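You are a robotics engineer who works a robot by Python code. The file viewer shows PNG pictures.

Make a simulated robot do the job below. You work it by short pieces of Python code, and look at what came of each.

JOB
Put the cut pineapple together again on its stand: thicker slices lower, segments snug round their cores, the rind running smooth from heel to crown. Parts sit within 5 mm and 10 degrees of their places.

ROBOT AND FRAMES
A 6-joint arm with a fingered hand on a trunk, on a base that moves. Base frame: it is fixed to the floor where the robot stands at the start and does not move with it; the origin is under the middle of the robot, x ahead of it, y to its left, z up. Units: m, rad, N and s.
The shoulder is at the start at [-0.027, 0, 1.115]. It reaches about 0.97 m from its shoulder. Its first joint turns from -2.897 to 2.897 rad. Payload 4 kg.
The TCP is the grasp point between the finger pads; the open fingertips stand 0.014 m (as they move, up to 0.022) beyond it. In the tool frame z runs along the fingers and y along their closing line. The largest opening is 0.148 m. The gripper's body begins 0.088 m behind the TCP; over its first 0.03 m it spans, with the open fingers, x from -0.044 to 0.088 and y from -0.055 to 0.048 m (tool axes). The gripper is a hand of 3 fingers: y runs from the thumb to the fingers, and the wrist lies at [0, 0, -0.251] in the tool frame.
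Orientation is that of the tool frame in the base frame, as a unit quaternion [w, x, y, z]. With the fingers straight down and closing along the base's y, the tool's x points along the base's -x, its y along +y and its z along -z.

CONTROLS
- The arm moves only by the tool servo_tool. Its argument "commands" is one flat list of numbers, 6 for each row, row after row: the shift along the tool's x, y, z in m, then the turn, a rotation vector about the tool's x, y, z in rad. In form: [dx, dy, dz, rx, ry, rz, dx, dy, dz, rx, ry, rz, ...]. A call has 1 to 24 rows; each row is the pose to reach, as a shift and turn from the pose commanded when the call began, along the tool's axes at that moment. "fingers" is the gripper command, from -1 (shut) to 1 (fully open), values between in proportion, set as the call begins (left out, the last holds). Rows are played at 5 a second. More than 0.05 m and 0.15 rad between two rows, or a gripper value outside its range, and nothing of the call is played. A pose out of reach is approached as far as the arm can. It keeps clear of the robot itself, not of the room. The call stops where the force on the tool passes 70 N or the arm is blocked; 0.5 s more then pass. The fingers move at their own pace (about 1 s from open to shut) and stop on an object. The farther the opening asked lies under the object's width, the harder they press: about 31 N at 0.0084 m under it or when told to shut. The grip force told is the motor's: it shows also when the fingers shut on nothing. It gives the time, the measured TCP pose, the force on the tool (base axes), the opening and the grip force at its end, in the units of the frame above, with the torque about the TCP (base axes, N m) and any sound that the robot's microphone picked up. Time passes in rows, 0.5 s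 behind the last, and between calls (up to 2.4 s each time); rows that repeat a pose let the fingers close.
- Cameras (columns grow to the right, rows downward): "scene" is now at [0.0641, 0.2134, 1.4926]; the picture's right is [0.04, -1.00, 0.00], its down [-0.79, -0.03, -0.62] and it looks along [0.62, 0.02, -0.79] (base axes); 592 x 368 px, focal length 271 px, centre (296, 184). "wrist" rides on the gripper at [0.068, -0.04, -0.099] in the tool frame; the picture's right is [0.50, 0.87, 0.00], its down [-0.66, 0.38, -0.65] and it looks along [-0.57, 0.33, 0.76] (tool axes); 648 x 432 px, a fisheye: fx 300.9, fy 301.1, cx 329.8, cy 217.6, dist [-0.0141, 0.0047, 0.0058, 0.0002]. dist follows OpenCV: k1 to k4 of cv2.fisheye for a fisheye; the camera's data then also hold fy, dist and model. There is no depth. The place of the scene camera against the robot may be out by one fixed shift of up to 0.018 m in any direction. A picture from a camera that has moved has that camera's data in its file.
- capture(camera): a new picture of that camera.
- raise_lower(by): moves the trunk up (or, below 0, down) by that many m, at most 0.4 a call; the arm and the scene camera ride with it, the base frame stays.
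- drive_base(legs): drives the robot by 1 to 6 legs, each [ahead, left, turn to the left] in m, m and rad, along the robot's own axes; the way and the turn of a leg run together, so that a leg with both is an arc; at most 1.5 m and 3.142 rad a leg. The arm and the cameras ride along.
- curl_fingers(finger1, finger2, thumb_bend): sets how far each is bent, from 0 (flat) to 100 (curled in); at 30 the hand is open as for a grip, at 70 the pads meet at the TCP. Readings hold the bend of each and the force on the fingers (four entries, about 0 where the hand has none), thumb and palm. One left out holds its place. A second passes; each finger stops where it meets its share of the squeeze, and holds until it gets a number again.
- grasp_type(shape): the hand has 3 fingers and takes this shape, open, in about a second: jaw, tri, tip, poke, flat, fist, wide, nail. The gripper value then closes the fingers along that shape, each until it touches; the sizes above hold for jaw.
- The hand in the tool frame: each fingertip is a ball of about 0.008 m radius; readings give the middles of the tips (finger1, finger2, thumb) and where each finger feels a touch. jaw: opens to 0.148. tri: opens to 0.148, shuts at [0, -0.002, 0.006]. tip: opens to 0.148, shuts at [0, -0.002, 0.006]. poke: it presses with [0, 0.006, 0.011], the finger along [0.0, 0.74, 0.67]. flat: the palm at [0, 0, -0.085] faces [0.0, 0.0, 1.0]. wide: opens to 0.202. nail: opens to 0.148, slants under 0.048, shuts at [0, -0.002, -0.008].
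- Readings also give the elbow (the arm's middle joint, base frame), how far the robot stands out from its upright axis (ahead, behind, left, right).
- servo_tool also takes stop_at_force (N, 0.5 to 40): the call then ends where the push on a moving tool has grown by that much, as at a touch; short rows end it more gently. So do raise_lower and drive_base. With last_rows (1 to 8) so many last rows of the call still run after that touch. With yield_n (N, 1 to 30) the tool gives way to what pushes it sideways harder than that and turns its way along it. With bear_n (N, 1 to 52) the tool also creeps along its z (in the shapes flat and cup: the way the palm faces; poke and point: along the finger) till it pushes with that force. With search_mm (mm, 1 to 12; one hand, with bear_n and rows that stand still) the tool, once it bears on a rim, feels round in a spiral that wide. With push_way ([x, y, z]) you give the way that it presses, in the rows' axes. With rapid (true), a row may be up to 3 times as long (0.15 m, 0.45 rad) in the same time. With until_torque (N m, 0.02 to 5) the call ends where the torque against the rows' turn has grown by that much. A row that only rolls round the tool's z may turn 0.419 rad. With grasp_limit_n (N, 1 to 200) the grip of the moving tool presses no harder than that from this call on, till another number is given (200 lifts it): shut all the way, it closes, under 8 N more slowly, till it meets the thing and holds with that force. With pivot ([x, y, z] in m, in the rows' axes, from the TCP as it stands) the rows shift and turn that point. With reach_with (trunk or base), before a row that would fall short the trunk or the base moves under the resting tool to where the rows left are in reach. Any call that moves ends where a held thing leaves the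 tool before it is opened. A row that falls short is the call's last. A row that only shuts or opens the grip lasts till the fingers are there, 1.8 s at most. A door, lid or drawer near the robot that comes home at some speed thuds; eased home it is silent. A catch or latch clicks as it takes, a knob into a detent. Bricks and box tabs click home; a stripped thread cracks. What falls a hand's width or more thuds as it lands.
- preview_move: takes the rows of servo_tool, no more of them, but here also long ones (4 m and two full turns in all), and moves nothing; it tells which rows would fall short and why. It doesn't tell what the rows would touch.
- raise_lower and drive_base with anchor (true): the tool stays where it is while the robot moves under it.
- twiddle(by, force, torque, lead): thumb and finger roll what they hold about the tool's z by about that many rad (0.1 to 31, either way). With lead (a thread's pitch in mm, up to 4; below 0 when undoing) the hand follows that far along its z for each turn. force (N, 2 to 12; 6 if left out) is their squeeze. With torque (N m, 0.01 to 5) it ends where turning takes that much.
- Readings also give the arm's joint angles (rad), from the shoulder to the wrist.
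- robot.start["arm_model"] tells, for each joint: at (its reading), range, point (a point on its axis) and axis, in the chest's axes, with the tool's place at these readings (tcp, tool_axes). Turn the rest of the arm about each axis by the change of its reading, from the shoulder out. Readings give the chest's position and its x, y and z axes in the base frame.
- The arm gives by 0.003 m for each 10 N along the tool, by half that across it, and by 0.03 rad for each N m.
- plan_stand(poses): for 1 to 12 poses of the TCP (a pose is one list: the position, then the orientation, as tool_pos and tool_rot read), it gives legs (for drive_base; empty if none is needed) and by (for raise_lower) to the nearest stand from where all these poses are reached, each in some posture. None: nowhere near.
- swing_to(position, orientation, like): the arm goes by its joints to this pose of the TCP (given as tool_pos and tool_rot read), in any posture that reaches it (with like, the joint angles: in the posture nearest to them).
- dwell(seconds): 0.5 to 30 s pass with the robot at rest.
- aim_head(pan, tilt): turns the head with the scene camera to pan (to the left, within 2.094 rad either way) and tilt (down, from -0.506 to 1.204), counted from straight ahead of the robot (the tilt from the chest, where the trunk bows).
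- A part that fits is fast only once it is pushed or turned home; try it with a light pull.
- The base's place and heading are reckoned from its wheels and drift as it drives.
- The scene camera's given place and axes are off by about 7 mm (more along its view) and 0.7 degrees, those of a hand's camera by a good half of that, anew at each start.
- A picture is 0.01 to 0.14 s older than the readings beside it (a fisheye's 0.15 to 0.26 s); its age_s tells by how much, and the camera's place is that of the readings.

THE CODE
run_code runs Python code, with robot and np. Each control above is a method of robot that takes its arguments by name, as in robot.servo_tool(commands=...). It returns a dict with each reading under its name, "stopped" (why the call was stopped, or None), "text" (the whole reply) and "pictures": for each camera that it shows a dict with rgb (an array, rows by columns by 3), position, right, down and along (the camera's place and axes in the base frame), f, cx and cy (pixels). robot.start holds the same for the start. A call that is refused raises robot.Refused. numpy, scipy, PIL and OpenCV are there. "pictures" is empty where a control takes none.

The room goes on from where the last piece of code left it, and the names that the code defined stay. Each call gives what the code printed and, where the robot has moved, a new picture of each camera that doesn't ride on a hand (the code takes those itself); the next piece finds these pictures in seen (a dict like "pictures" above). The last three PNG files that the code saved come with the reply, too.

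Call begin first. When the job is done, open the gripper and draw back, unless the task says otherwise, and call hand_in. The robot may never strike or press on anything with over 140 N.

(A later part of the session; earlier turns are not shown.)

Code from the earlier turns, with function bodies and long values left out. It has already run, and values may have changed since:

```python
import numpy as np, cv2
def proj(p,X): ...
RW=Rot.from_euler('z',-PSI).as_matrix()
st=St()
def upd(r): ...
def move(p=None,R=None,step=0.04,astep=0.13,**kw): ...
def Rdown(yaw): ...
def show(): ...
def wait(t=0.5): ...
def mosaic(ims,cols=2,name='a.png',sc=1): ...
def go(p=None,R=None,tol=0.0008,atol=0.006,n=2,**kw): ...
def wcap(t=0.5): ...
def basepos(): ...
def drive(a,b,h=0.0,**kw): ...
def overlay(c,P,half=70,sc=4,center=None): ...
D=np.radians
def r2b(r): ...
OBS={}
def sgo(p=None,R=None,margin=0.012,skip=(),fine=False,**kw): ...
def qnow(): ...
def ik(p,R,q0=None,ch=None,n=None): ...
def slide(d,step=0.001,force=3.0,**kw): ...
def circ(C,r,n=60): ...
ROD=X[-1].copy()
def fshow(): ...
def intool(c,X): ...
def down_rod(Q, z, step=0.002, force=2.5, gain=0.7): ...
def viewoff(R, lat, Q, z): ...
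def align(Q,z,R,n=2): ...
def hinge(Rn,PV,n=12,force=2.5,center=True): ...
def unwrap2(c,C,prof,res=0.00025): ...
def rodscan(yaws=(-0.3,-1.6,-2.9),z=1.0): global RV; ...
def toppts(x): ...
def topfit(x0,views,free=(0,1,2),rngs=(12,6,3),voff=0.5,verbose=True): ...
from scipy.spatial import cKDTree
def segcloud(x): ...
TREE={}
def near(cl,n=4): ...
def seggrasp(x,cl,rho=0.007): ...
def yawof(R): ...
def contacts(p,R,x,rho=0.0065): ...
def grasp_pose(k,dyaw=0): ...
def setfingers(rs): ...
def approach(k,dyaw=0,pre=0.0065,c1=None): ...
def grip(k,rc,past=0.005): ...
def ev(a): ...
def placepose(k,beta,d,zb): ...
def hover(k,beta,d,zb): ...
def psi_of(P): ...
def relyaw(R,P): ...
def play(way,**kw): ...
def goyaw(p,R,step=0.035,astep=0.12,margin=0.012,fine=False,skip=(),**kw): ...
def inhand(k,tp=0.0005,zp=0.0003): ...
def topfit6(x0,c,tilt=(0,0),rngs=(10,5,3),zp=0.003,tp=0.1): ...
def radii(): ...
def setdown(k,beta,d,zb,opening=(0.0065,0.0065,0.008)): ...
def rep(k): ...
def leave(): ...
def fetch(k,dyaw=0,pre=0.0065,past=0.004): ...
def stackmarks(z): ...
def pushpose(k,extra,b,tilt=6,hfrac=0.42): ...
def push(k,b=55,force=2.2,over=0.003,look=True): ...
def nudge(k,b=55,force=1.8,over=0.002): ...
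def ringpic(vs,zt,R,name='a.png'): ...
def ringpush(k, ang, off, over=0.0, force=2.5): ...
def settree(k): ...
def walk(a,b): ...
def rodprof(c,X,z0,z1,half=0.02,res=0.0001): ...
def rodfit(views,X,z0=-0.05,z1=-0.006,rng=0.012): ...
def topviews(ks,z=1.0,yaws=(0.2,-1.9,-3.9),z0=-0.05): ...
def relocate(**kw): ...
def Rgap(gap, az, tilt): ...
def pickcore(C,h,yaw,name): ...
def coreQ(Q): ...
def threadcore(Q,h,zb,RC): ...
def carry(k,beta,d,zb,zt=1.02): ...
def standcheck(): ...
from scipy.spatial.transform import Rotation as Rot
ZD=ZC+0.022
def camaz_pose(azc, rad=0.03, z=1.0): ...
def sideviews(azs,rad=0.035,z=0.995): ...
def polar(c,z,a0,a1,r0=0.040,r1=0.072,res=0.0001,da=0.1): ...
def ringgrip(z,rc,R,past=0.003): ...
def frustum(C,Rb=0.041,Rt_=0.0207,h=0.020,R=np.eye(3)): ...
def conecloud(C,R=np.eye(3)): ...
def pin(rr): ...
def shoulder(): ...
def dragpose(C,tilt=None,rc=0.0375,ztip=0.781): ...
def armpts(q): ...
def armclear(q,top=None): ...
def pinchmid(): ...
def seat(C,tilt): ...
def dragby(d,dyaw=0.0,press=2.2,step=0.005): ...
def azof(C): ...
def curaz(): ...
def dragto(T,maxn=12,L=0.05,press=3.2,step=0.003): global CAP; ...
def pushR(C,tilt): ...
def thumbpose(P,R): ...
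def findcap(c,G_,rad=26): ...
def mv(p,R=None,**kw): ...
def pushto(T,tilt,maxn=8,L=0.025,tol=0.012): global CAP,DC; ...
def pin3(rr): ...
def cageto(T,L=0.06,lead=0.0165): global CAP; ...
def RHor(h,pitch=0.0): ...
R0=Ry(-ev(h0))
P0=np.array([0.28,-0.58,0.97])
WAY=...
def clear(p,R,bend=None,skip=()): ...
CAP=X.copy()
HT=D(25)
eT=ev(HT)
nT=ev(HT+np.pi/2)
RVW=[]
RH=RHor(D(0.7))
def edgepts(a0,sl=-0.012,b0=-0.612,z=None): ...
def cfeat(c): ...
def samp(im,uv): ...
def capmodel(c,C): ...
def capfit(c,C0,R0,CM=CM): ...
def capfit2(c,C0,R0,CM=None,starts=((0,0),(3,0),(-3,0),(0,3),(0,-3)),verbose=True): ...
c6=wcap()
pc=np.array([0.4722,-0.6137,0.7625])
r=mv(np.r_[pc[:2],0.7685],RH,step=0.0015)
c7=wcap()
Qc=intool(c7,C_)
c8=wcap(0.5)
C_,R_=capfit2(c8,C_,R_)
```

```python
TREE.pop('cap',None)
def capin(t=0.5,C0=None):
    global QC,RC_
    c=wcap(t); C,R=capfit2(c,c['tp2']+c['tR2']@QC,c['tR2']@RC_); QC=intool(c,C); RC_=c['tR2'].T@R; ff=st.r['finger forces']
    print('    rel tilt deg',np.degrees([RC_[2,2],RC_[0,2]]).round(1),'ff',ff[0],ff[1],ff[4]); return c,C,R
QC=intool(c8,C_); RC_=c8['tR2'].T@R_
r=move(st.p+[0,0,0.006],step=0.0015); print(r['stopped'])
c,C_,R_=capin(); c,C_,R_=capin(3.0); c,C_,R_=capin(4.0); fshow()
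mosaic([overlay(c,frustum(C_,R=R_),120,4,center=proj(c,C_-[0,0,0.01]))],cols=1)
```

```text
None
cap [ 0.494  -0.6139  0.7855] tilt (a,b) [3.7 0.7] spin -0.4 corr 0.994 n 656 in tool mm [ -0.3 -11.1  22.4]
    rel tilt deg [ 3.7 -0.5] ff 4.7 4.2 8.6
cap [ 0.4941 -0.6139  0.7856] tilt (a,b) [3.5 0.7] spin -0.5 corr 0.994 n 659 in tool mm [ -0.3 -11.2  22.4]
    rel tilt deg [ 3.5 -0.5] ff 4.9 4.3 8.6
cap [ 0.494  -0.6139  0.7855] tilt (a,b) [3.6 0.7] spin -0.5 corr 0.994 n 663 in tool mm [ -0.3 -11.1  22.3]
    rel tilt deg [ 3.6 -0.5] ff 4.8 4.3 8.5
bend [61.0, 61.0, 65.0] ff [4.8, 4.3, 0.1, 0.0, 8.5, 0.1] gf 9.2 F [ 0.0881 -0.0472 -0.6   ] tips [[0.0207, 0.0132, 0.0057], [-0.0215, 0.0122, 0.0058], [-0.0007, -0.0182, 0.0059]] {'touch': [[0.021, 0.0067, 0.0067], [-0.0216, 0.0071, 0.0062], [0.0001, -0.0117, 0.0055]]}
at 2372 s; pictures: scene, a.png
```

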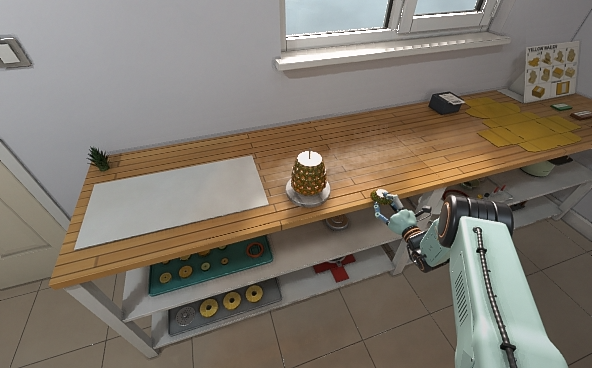

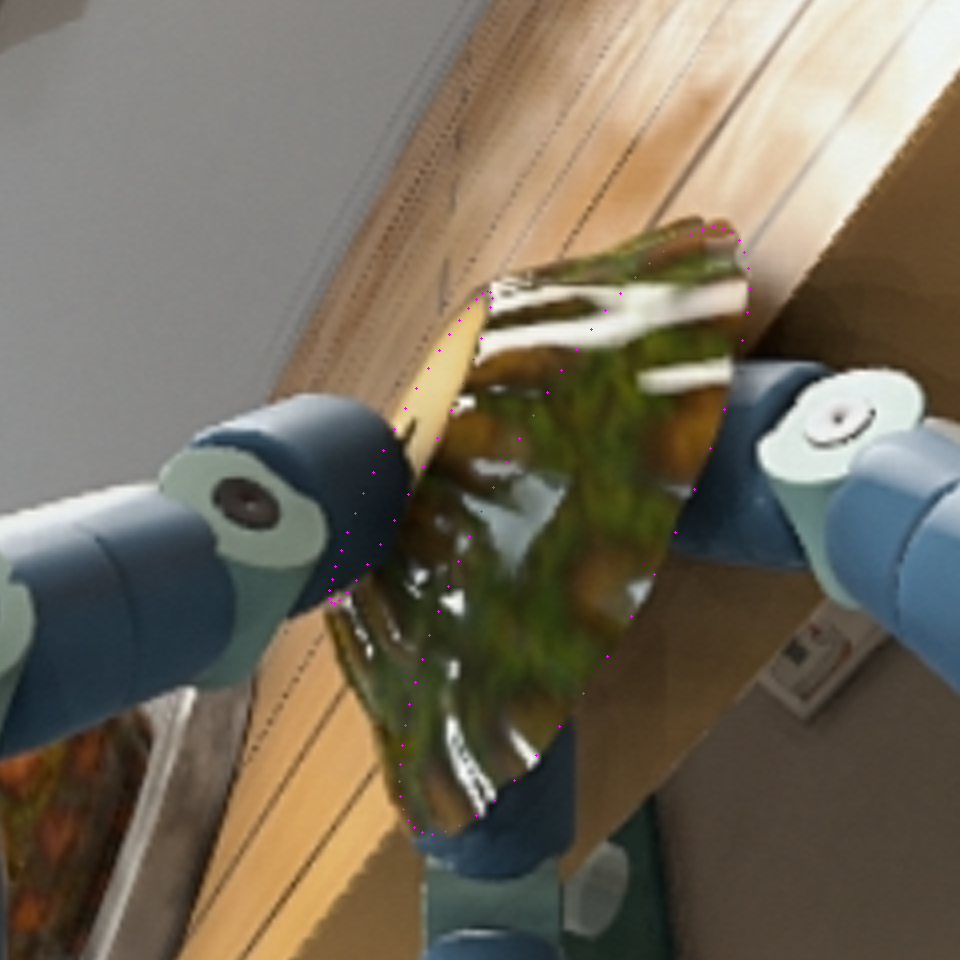

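```python
def capR(h):
    # hand orientation, heading h, that holds the piece level
    R=RHor(h); n=R@RC_[:,2]; w=np.cross(n,[0,0,1.0]); return Rot.from_rotvec(w/np.linalg.norm(w)*np.arcsin(np.linalg.norm(w))).as_matrix()@R
kw=dict(step=0.012,astep=0.04)
sgo(st.p+[0,0,0.045],margin=0.0,step=0.006)
sgo(np.array([0.545,-0.61,0.865]),capR(D(3)),margin=0.01,**kw); c,C_,R_=capin()
sgo(np.array([0.575,-0.56,1.005]),capR(D(15)),margin=0.02,**kw)
R=capR(HT); p=np.r_[ROD[:2],ROD[2]+0.020+0.022]-R@QC; print(p)
sgo(p-eT*0.03-nT*0.05,R,margin=0.008,**kw); cA,C_,R_=capin()
sgo(p,R,margin=0.005,fine=True,**kw); cB,C_,R_=capin(); print('off mm',(C_-ROD)*1e3)
def rodpts(): return np.r_[[np.r_[ROD[:2],z] for z in np.arange(ZD,ROD[2]+1e-4,0.004)],circ(np.r_[ROD[:2],ZD],0.0402)]
mosaic([overlay(c,np.r_[frustum(c['tp2']+c['tR2']@QC,R=c['tR2']@RC_),rodpts()],150,3,center=proj(c,ROD)) for c in (cA,cB)],cols=2)
```

```text
cap [ 0.5658 -0.6072  0.8784] tilt (a,b) [-0.6 -0.7] spin 1.8 corr 0.985 n 677 in tool mm [ -0.3 -11.6  22.7]
    rel tilt deg [2.8 0.1] ff 4.8 4.5 8.6
[ 0.5863 -0.3743  0.9919]
cap [ 0.5975 -0.422   1.0027] tilt (a,b) [0.8 2.7] spin 23.7 corr 0.991 n 499 in tool mm [ -0.7 -10.   23.4]
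    rel tilt deg [ 4.7 -1.6] ff 4.8 4.4 8.6
cap [ 0.6057 -0.3653  1.0009] tilt (a,b) [0.9 2.3] spin 23.3 corr 0.992 n 493 in tool mm [ -0.6 -10.2  23.2]
    rel tilt deg [ 4.5 -1.4] ff 4.9 4.4 8.6
off mm [-0.5245 -0.5821 38.4261]
at 2385 s; pictures: scene, a.png
```

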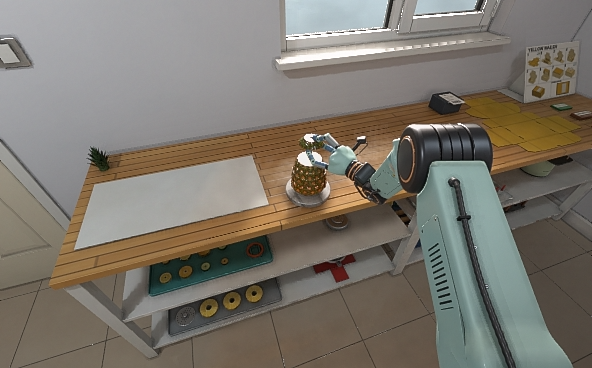

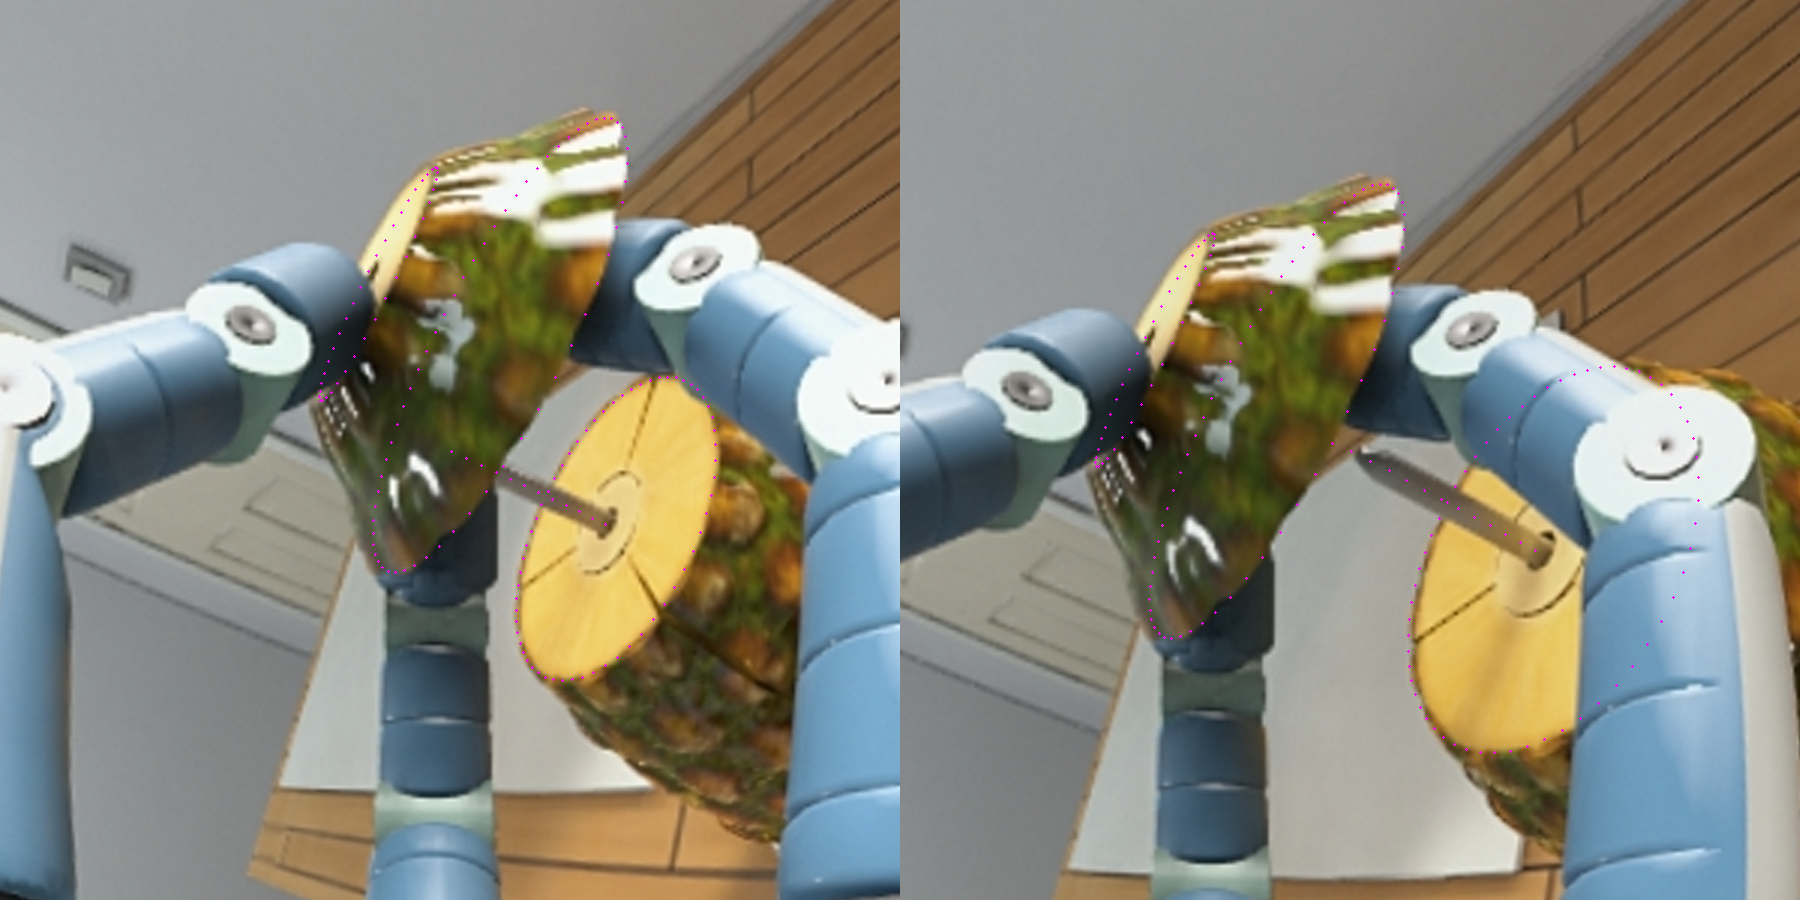

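```python
RC_=Rot.from_rotvec(np.zeros(3)).as_matrix()@RC_
nrm=np.array([np.sin(D(-0.7)),-1,np.sin(D(3.8))]); nrm/=np.linalg.norm(nrm)
w=np.cross(RC_[:,2],nrm); RC_=Rot.from_rotvec(w).as_matrix()@RC_
QB=np.array([-0.0001,0.0093,0.0214]); QC=QB+0.02*nrm
R=capR(HT)
xy2=rodfit([cA,cB,RVW[2]],ROD,z0=-0.036,z1=-0.014,rng=0.004)
ROD[:2]=(ROD[:2]+xy2)/2
go(np.r_[ROD[:2],ROD[2]+0.006]-R@QB,R,step=0.004,astep=0.02)
c=wcap(); g,sc,n,rgt=rodprof(c,ROD,-0.036,-0.016); m=abs(g)<0.003; print('rod lateral offset in this view mm',g[m][sc[m].argmax()]*1e3,'dir',rgt[:2],'hole off mm',((c['tp2']+c['tR2']@QB-ROD)*1e3).round(1))
e=ROD[:2]+rgt[:2]*g[m][sc[m].argmax()]-(c['tp2']+c['tR2']@QB)[:2]; print('err',e*1e3)
mosaic([overlay(c,np.r_[frustum(c['tp2']+c['tR2']@QC,R=c['tR2']@RC_),rodpts(),[c['tp2']+c['tR2']@QB]],130,4,center=proj(c,ROD))],cols=1)
if np.linalg.norm(e)<0.0025:
    r=slide(np.r_[e*0.8,-0.006],step=0.0007,force=1.5); print(r['stopped'],(st.p+st.R@QB-ROD)*1e3)
    if not r['stopped']:
        r=slide([0,0,-0.010],step=0.0005,force=1.5); print(r['stopped'],(st.p+st.R@QB-ROD)*1e3,RW@np.array(r['wrist_force'])); fshow()
```

```text
rod [ 0.6063 -0.3647] (offset mm, score, rival) [(-0.0, 7.4, 2.4), (-0.0, 10.4, 8.9), (-0.0, 12.6, 3.7)]
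rod lateral offset in this view mm -0.20000000000012022 dir [ 0.8147 -0.5799] hole off mm [ 0.3 -0.9  4.2]
err [-0.5083  1.0451]
None [ 1.0729  0.9793 -0.3232]
None [ 0.358  -0.5663 -9.8232] [ 0.0063  0.2235 -0.7   ]
bend [61.0, 61.0, 65.0] ff [4.8, 4.5, 0.0, 0.1, 8.6, 0.1] gf 9.6 F [ 0.0063  0.2235 -0.7   ] tips [[0.0214, 0.0123, 0.0062], [-0.0215, 0.0122, 0.0058], [-0.0007, -0.0182, 0.0059]] {'touch': [[0.0207, 0.0067, 0.0057], [-0.0224, 0.0067, 0.0058], [-0.0002, -0.012, 0.006]]}
at 2394 s; pictures: scene, a.png
```

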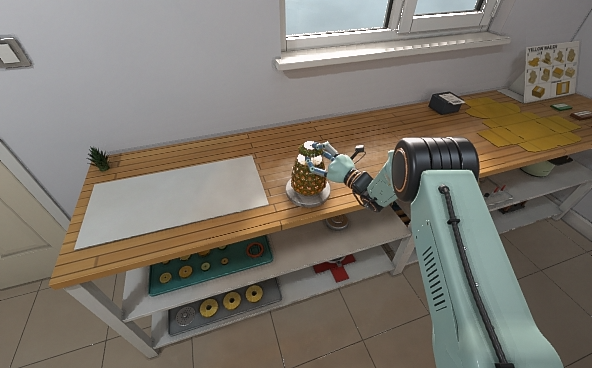

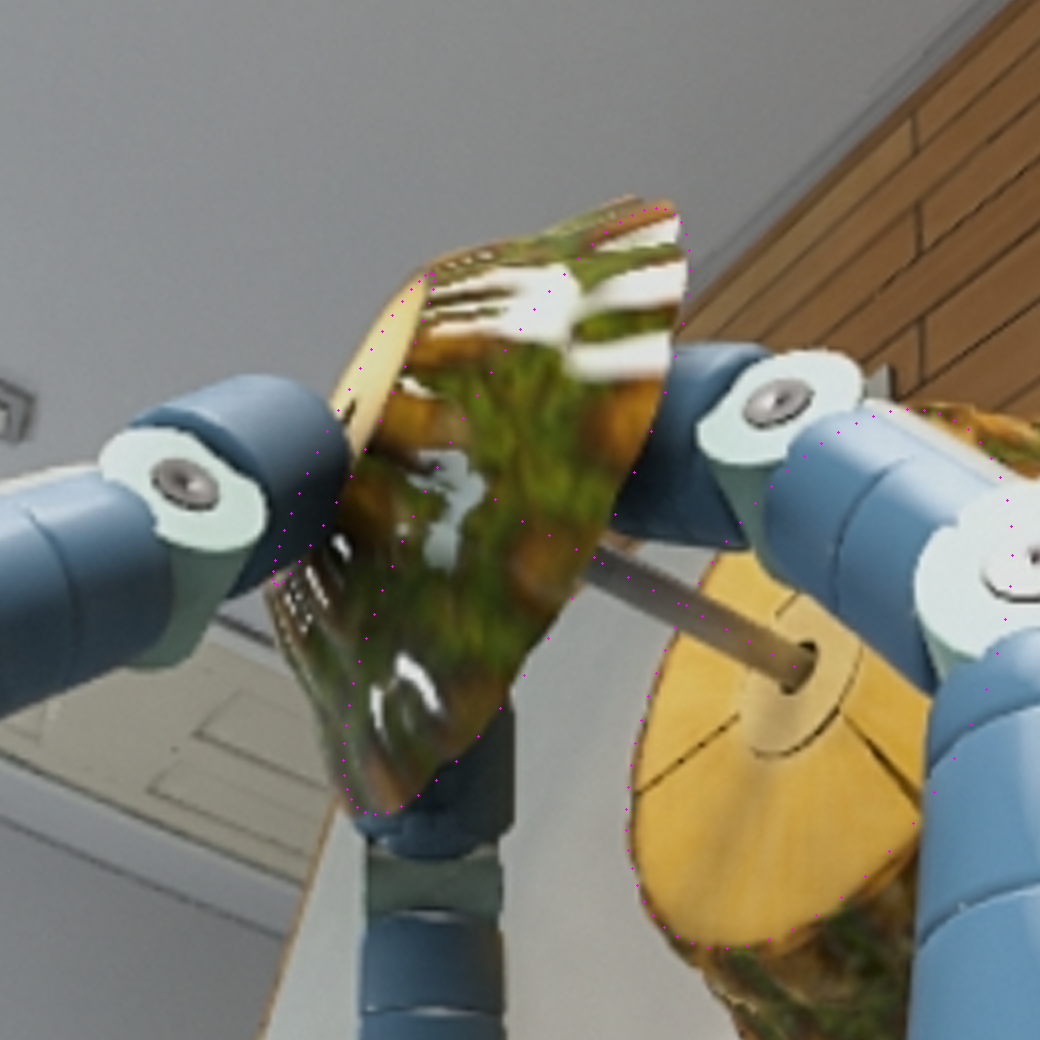

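```python
PROF=np.array([[0.8073,0.0645],[0.841,0.0625],[0.8708,0.0575],[0.8962,0.0506],[0.9182,0.0405]])
def stackcloud():
    P=[circ(np.r_[ROD[:2],z],np.interp(z,PROF[:,0],PROF[:,1])+0.001,300) for z in np.arange(0.9182,0.807,-0.001)]+[circ(np.r_[ROD[:2],ZD],r,200) for r in np.arange(0.004,0.041,0.001)]
    return np.concatenate(P)
for k_ in ('ringD','core','stack'): OBS.pop(k_,None)
TREE['body']=cKDTree(stackcloud())
for h in (0.030,0.026,0.023,0.021,0.019):
    p=np.r_[ROD[:2],ZD+h]-R@QB; print(h,near(clear(p,R),3),[near(clear(p-eT*b,R,skip=('rod',)),1) for b in (0.01,0.02,0.03)])
r=down_rod(QB,ZD+0.026,step=0.0007,force=1.5); print(r['stopped'])
c,C_,R_=capin()
mosaic([overlay(c,np.r_[frustum(C_,R=R_),rodpts()],130,4,center=proj(c,ROD-[0,0,0.02]))],cols=1)
```

```text
0.03 [('body', 9.9), ('rod', 10.0), ('plate', 122.4)] [[('body', 12.3)], [('body', 14.9)], [('body', 18.9)]]
0.026 [('body', 6.2), ('rod', 7.8), ('plate', 118.5)] [[('body', 8.6)], [('body', 11.1)], [('body', 15.3)]]
0.023 [('body', 3.3), ('rod', 6.7), ('plate', 115.6)] [[('body', 5.8)], [('body', 8.4)], [('body', 12.5)]]
0.021 [('body', 1.4), ('rod', 6.3), ('plate', 113.6)] [[('body', 3.8)], [('body', 6.6)], [('body', 10.7)]]
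0.019 [('body', -0.5), ('rod', 6.1), ('plate', 111.7)] [[('body', 1.9)], [('body', 4.8)], [('body', 9.0)]]
STOPPED: stopped in row 6: the force on the tool changed by as much as was asked; the commanded pose now lies on the row's line, as far along as the tool got
at [ 0.606  -0.3644  0.9481] off mm [-0.3  0.3] F [ 0.4943  0.0755 -0.4   ] ff [4.9, 4.3, 0.0, 0.0, 8.7, 0.1]
stopped in row 6: the force on the tool changed by as much as was asked; the commanded pose now lies on the row's line, as far along as the tool got
cap [ 0.6064 -0.3649  0.9677] tilt (a,b) [0.3 1.4] spin 23.5 corr 0.993 n 496 in tool mm [ -0.5 -10.1  23.2]
    rel tilt deg [ 4.8 -1.5] ff 4.8 4.4 8.6
at 2396 s; pictures: scene, a.png
```

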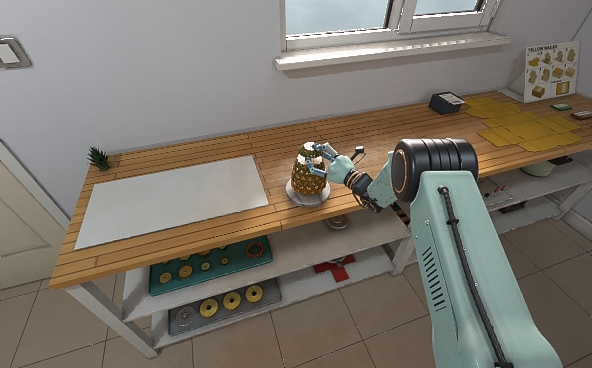

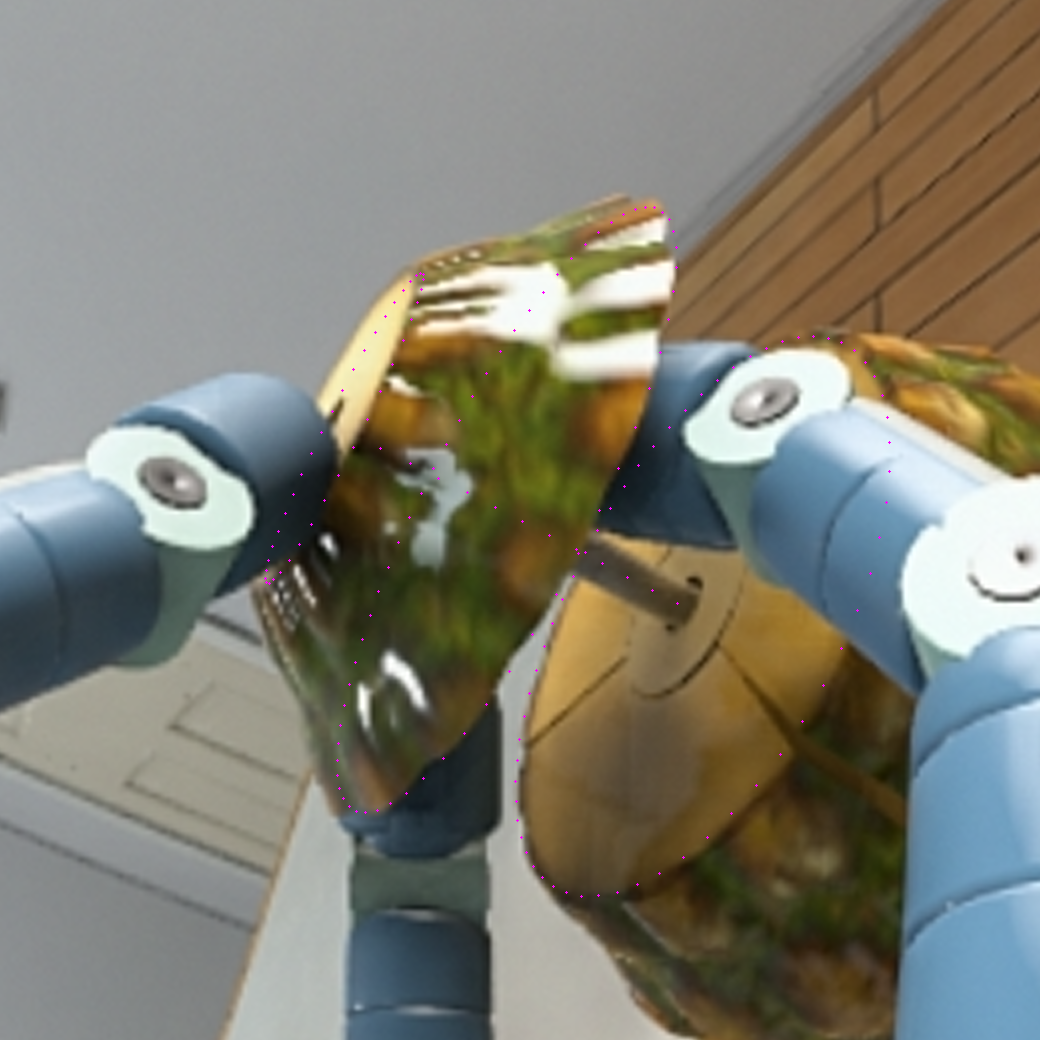

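```python
for i in range(3):
    r=down_rod(QB,ZD+0.0225,step=0.0007,force=2.5)
    if (st.p+st.R@QB)[2]<ZD+0.024 or np.linalg.norm(r['wrist_force'])>2: break
c,C_,R_=capin(); cA=c
if (st.p+st.R@QB)[2]<ZD+0.025:
    upd(robot.curl_fingers(thumb_bend=float(r2b(0.022)))); upd(robot.curl_fingers(thumb_bend=float(r2b(0.034)))); fshow()
c,C_,R_=capin()
mosaic([overlay(c_,rodpts(),130,3,center=proj(c_,ROD-[0,0,0.02])) for c_ in (cA,c)],cols=2)
```

```text
at [ 0.6058 -0.3654  0.9429] off mm [-0.5 -0.7] F [ 1.1395 -0.8376 -1.1   ] ff [4.8, 4.4, 0.0, 0.1, 8.7, 0.1]
at [ 0.6068 -0.3647  0.9398] off mm [0.6 0. ] F [ 0.0663  0.7587 -1.8   ] ff [4.7, 4.4, 0.0, 0.0, 8.6, 0.0]
cap [ 0.6077 -0.3647  0.9588] tilt (a,b) [0.5 1.6] spin 23.4 corr 0.992 n 497 in tool mm [ -0.5 -10.   23.3]
    rel tilt deg [ 5.  -1.7] ff 4.8 4.4 8.6
bend [61.0, 62.0, 55.0] ff [0.1, 0.2, 0.1, 0.0, 0.1, 0.0] gf 0.1 F [ 0.129  -0.1826 -0.6   ] tips [[0.0225, 0.0127, 0.0064], [-0.02, 0.0122, 0.005], [0.0002, -0.0362, 0.0065]] {}
cap [ 0.6094 -0.3642  0.9595] tilt (a,b) [8. 4.] spin 25.9 corr 0.987 n 504 in tool mm [ -0.4 -10.6  25.3]
    rel tilt deg [12.7 -0.7] ff 0.1 0.3 0.0
at 2404 s; pictures: scene, a.png
```

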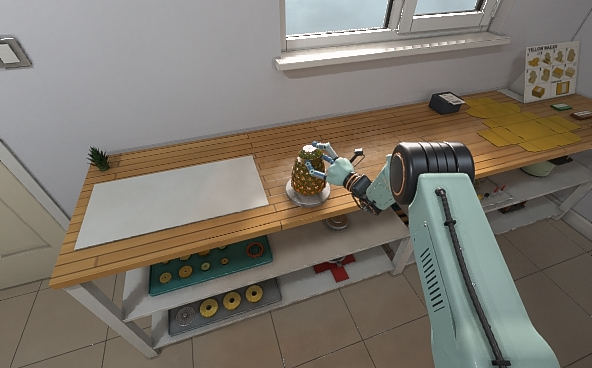

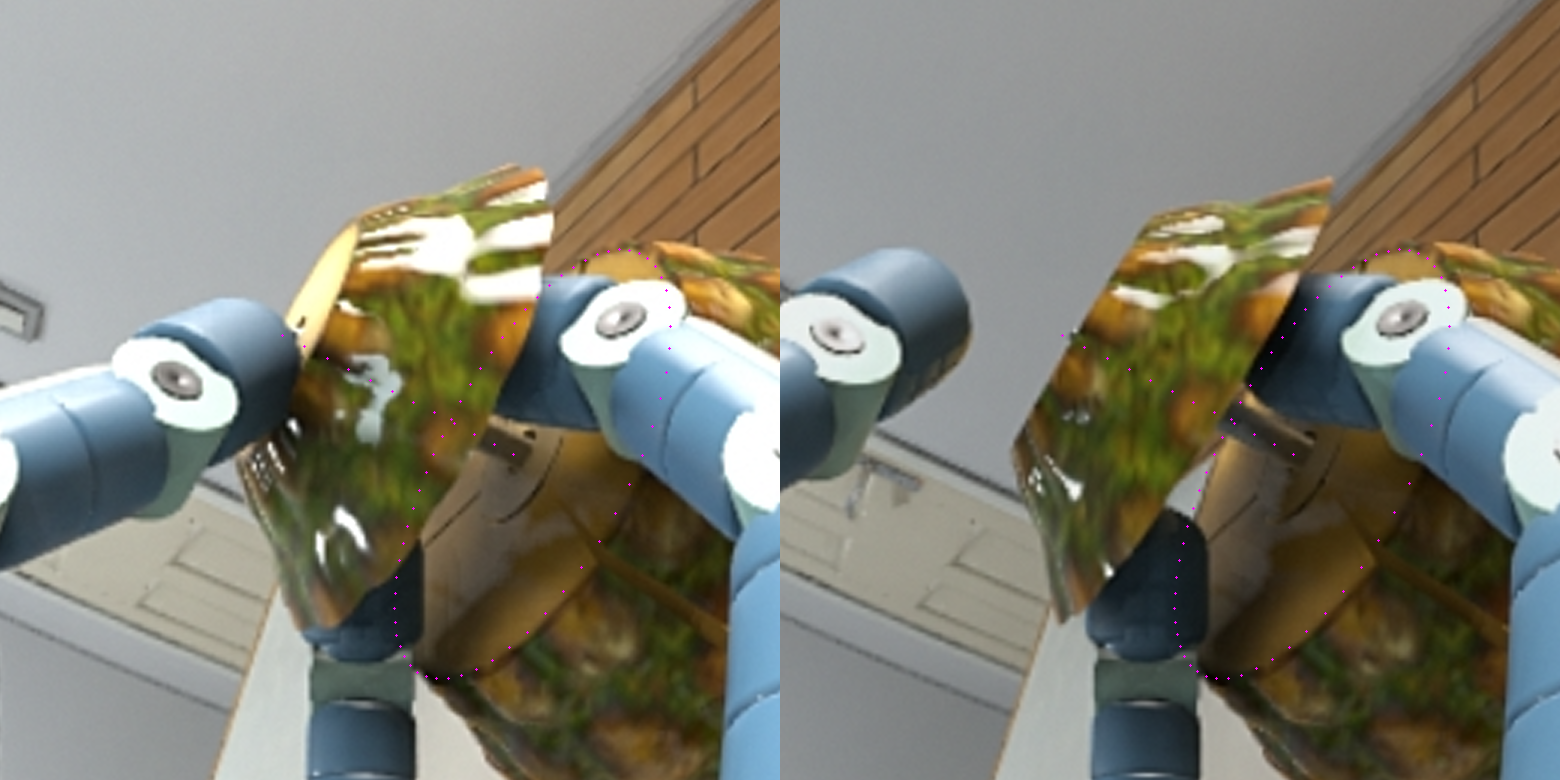

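```python
print(near(clear(st.p,st.R),2))
ims=[]; Rh=st.R.copy(); p0=st.p.copy()
for b,dz in [(0.010,0.002),(0.020,0.005),(0.030,0.009),(0.045,0.010)]:
    p=p0-eT*b-[0,0,dz]; print(b,near(clear(p,Rh,skip=('rod',)),1))
    r=mv(p,Rh,step=0.001,stop_at_force=3.0); c=wcap(); print(r['stopped'],st.r['finger forces'],{k:v for k,v in r.items() if 'sound' in k or 'hear' in k})
    ims.append(overlay(c,rodpts(),130,3,center=proj(c,ROD-[0,0,0.025])))
    if r['stopped'] and 'force' in r['stopped']: break
mosaic(ims,cols=2)
```

```text
[('body', 2.0), ('rod', 14.7)]
0.01 [('body', 2.5)]
None [0.1, 0.3, 0.0, 0.0, 0.0, 0.1] {}
0.02 [('body', 2.9)]
None [0.2, 0.2, 0.0, 0.1, 0.0, 0.0] {}
0.03 [('body', 3.8)]
None [0.1, 1.8, 0.0, 0.1, 0.0, 0.0] {}
0.045 [('body', 15.2)]
None [0.0, 0.0, 0.1, 0.0, 0.0, 0.0] {}
at 2418 s; pictures: scene, a.png
```

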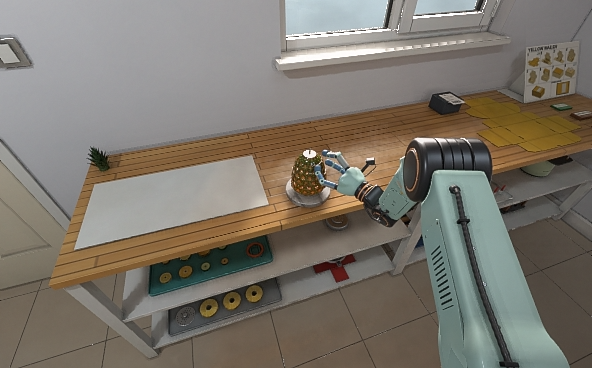

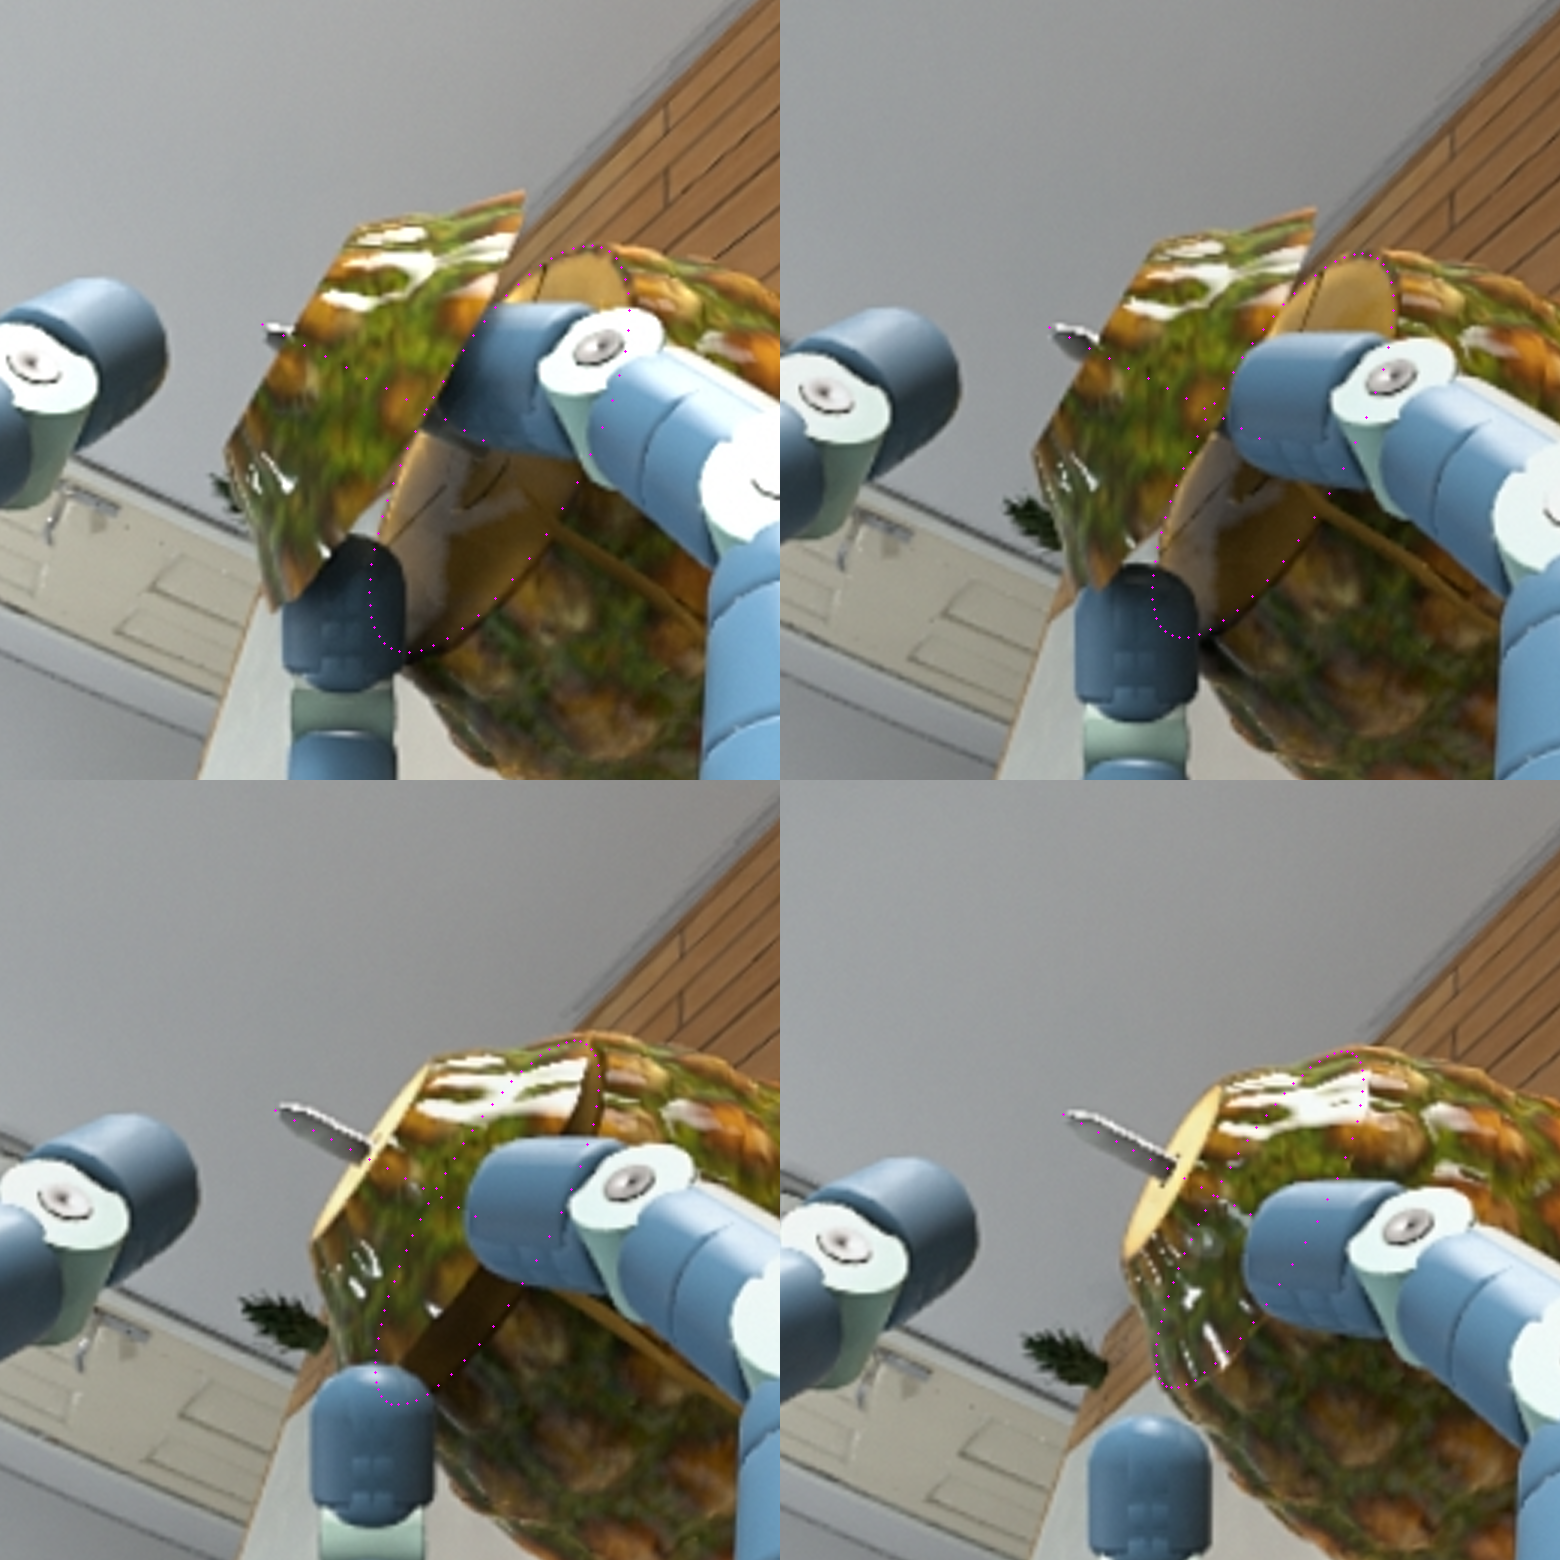

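```python
ZK=ZD+0.020
PROF=np.array([[0.8073,0.0645],[0.841,0.0625],[0.8708,0.0575],[0.8962,0.0506],[0.9182,0.0405],[0.9382,0.0205]])
def stackcloud():
    P=[circ(np.r_[ROD[:2],z],np.interp(z,PROF[:,0],PROF[:,1])+0.001,300) for z in np.arange(0.9382,0.807,-0.0008)]+[circ(np.r_[ROD[:2],ZK],r,100) for r in np.arange(0.004,0.021,0.001)]
    return np.concatenate(P)
TREE['body']=cKDTree(stackcloud())
mv(st.p-eT*0.06,step=0.012); setfingers([0.082]*3)
def sideorth(c,half=0.09,z0=0.77,z1=0.98,res=0.0003):
    n=np.r_[(ROD-c['position'])[:2],0]; n/=np.linalg.norm(n); rgt=np.cross(n,[0,0,1.0])
    U,Z=np.meshgrid(np.arange(-half,half,res),np.arange(z1,z0,-res)); X=np.r_[ROD[:2],0]+U[...,None]*rgt+Z[...,None]*np.array([0,0,1.0])
    uv=proj(c,X).astype(np.float32); return cv2.remap(c['rgb'],uv[...,0],uv[...,1],cv2.INTER_CUBIC)
SD=[]
for h,back,z in [(25,0.125,0.865),(65,0.125,0.875)]:
    e=ev(D(h)); p=np.r_[(ROD-e*back)[:2],z]; R=RHor(D(h)); print(ik(p,R),near(clear(p,R),3))
    if h>30: sgo(np.r_[(ROD-ev(D(45))*0.15)[:2],0.89],RHor(D(45)),margin=0.012,step=0.02,astep=0.08)
    sgo(p,R,margin=0.012,step=0.02,astep=0.08); SD.append(wcap())
mosaic([sideorth(c) for c in SD],cols=2)
```

```text
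(array([0.4698, 1.1518, 1.566 , 2.2389, 1.4368, 0.2713]), 0.0, array([2.39, 0.91, 0.93, 0.62, 0.54, 2.71]), 1.44) [('table', 53.5), ('plate', 61.0), ('rod', 109.4)]
(array([0.5839, 1.5697, 0.4489, 1.5004, 2.0009, 1.0039]), 0.373, array([2.28, 0.19, 0.11, 0.74, 0.01, 1.7 ]), 1.43) [('table', 63.5), ('plate', 67.5), ('rod', 109.4)]
NOT OK [ 0.5534 -0.478   0.875 ] would fall short: row 1 (row 1: the arm is stretched; short by 0.029 m and 0.175 rad; no clear posture reaches the last pose from here; it does with the base 0.071 m ahead and -0.071 to the left and the trunk moved by -0.15; it does with the tool turned by [0.
Traceback (most recent call last):
  File "code177", line 17, in <module>
    sgo(p,R,margin=0.012,step=0.02,astep=0.08); SD.append(wcap())
    ~~~^^^^^^^^^^^^^^^^^^^^^^^^^^^^^^^^^^^^^^^
  File "code23", line 43, in sgo
    if not ok(p,R): raise RuntimeError('not reachable')
                    ^^^^^^^^^^^^^^^^^^^^^^^^^^^^^^^^^^^
RuntimeError: not reachable
at 2424 s; pictures: scene
```

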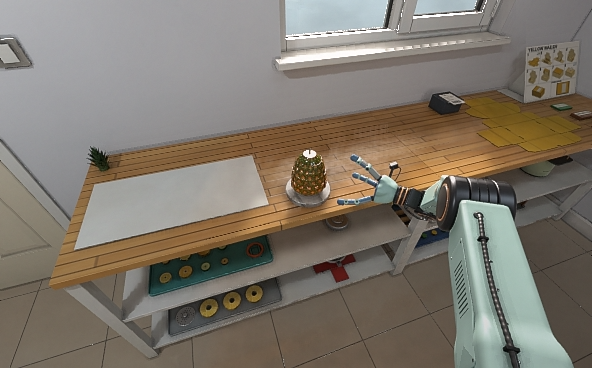

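```python
SD.append(wcap())
mosaic([sideorth(c) for c in SD],cols=2)
```

```text
at 2425 s; pictures: scene, a.png
```

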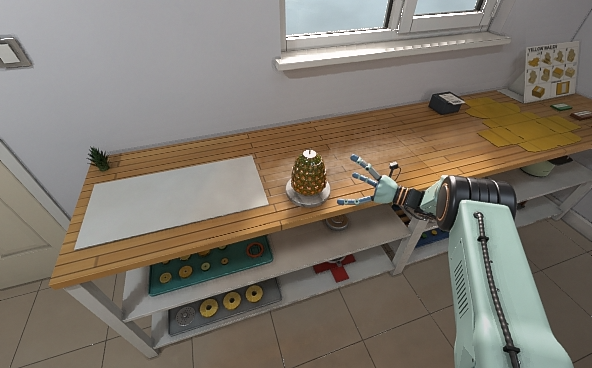

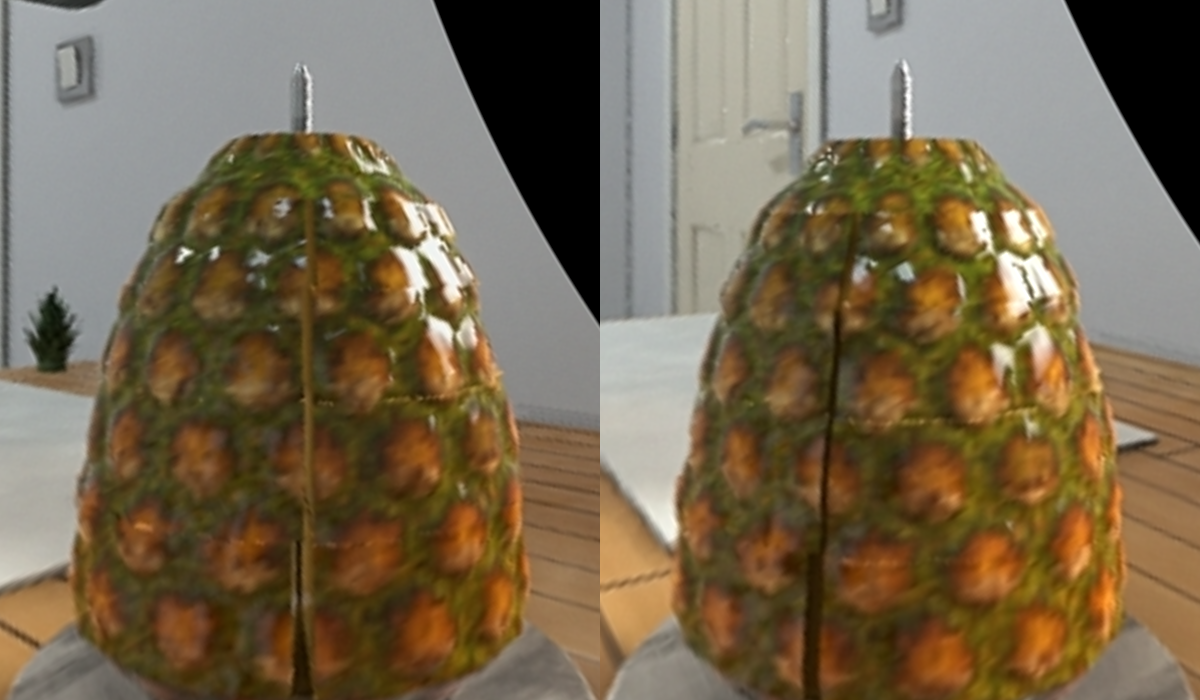

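```python
setfingers([0.04]*3)
sgo(np.array([0.42,-0.52,0.92]),RHor(D(40)),margin=0.02,step=0.025,astep=0.09)
for p,R in [WAY[2],WAY[1],WAY[0],(P0,R0)]: sgo(p,R,margin=0.03,step=0.025,astep=0.09)
show()
goyaw(np.array([0.25,-0.40,1.08]),Rdown(-2.4-0.25)); show()
r=drive(-0.10,0.30); r=drive(0.19,0.31); print(r['stopped'],basepos(),st.p)
upd(robot.aim_head(pan=-0.15,tilt=0.8))
```

```text
p [ 0.2803 -0.5795  0.9706] z-axis [ 0.0016 -0.0012 -1.    ] y-axis [-0.7039 -0.7103 -0.0003] F [-0.7178 -0.0691 -0.8   ] w 0.0568 gf 0.1 bend [52.0, 52.0, 52.0] q [0.6, 0.494, 0.0, 1.593, 0.103, 0.935, 1.705]
p [ 0.2519 -0.4009  1.0806] z-axis [-0.008  0.    -1.   ] y-axis [ 0.4721 -0.8815 -0.0038] F [0.2898 0.7524 0.3   ] w 0.0568 gf 0.1 bend [52.0, 52.0, 52.0] q [0.293, 0.108, 0.0, 1.831, 0.047, 1.073, 0.773]
base [-0.0935  0.2957] 0.008 chest [-0.1526  0.2934  1.1168] pitch 0.144 out [0.478, 0.286, 0.354, 0.26] travel [-0.263, 0.054]
base [0.1936 0.3076] 0.004 chest [0.1347 0.3057 1.1172] pitch 0.145 out [0.479, 0.285, 0.355, 0.26] travel [-0.263, 0.054]
None [0.1936 0.3076 0.004 ] [0.596  0.1897 1.08  ]
at 2446 s; pictures: scene
```

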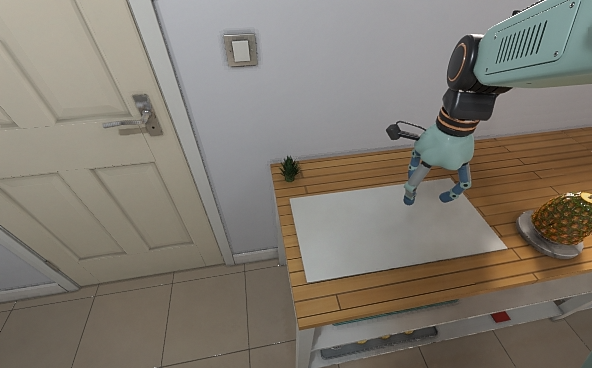

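```python
CR=np.array([0.985,0.405,0.761]); OBS['crown']=(CR,0.055,0.89)
EDGE=0.48
setfingers([0.075]*3)
azk=azof(CR); print(np.degrees(azk))
VW=[(np.array([0.86,0.385,0.98]),Rgap(D(-30),azk,D(22))),(np.array([0.93,0.395,0.97]),Rgap(D(-30),azk,D(40))),(np.array([0.88,0.34,0.90]),Rgap(D(-30),D(38),D(50))),(np.array([0.895,0.335,0.865]),Rgap(D(-30),D(38),D(70)))]
goyaw(np.array([0.72,0.33,1.0]),Rgap(D(-30),azk,D(0)))
q=qnow()
for p,R in VW:
    o=ik(p,R,q0=q); q=o[0]; print(q.round(2),o[1],o[2].min(),o[3],near(clear(p,R),3),(p+R@[0.068,-0.04,-0.099]).round(3))
```

```text
6.880071781634328
[-0.11  0.63  1.33 -0.02  0.66 -1.04] 0.0 1.03 0.66 [('crown', 105.1), ('wall', 144.4), ('board', 186.5)] [0.751 0.371 1.042]
[-0.11  0.71  1.34 -0.04  0.25 -1.02] 0.0 1.22 0.25 [('crown', 61.7), ('wall', 85.0), ('table', 171.8)] [0.807 0.38  0.995]
[ 0.15  0.79  1.53  1.59  0.6  -3.22] 0.0 -0.22 0.19 [('crown', 58.5), ('board', 92.8), ('table', 97.8)] [0.781 0.262 0.903]
[ 0.21  1.    1.49  2.05  0.96 -3.7 ] 0.0001 -0.69 0.68 [('board', 33.5), ('table', 38.5), ('crown', 44.4)] [0.801 0.261 0.825]
at 2452 s; pictures: scene
```

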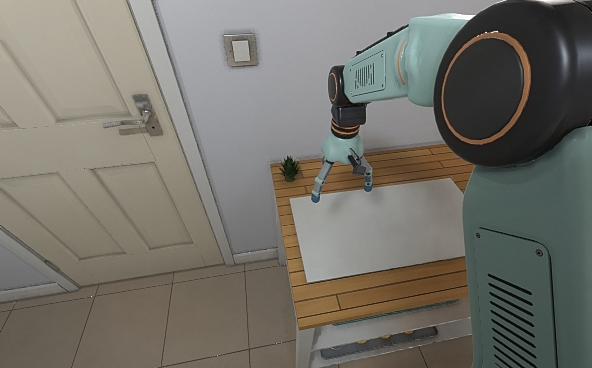

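```python
VW=VW[:2]+[(np.array([0.90,0.45,0.93]),Rgap(D(-30),D(-25),D(42))),(np.array([0.89,0.465,0.86]),Rgap(D(-30),D(-30),D(68)))]
q=qnow(); good=[]
for p,R in VW:
    o=ik(p,R,q0=q); q=o[0]; good.append(o[1]<0.001 and o[2].min()>0.1 and o[3]>0.15); print(q.round(2),o[1],o[2].min(),o[3],near(clear(p,R),3),(p+R@[0.068,-0.04,-0.099]).round(3))
KV=[]
if all(good):
    for p,R in VW: sgo(p,R,margin=0.02,step=0.02,astep=0.06); KV.append(wcap())
    mosaic([overlay(c,np.r_[circ(CR,0.018,16),[CR+[0,0,0.115]]],130,3,center=proj(c,CR+[0,0,0.05])) for c in KV],cols=2)
```

```text
[-0.11  0.63  1.33 -0.02  0.66 -1.04] 0.0 1.03 0.66 [('crown', 105.1), ('wall', 144.4), ('board', 186.5)] [0.751 0.371 1.042]
[-0.11  0.71  1.34 -0.04  0.25 -1.02] 0.0 1.22 0.25 [('crown', 61.7), ('wall', 85.0), ('table', 171.8)] [0.807 0.38  0.995]
[-0.35  0.81  1.29 -1.08  0.62  0.55] 0.0001 1.19 0.25 [('crown', 71.6), ('wall', 121.8), ('board', 126.6)] [0.787 0.502 0.951]
[-0.46  1.07  1.33 -1.85  0.98  1.43] 0.0001 0.99 0.64 [('crown', 37.1), ('table', 38.1), ('board', 49.1)] [0.785 0.525 0.824]
at 2462 s; pictures: scene, a.png
```

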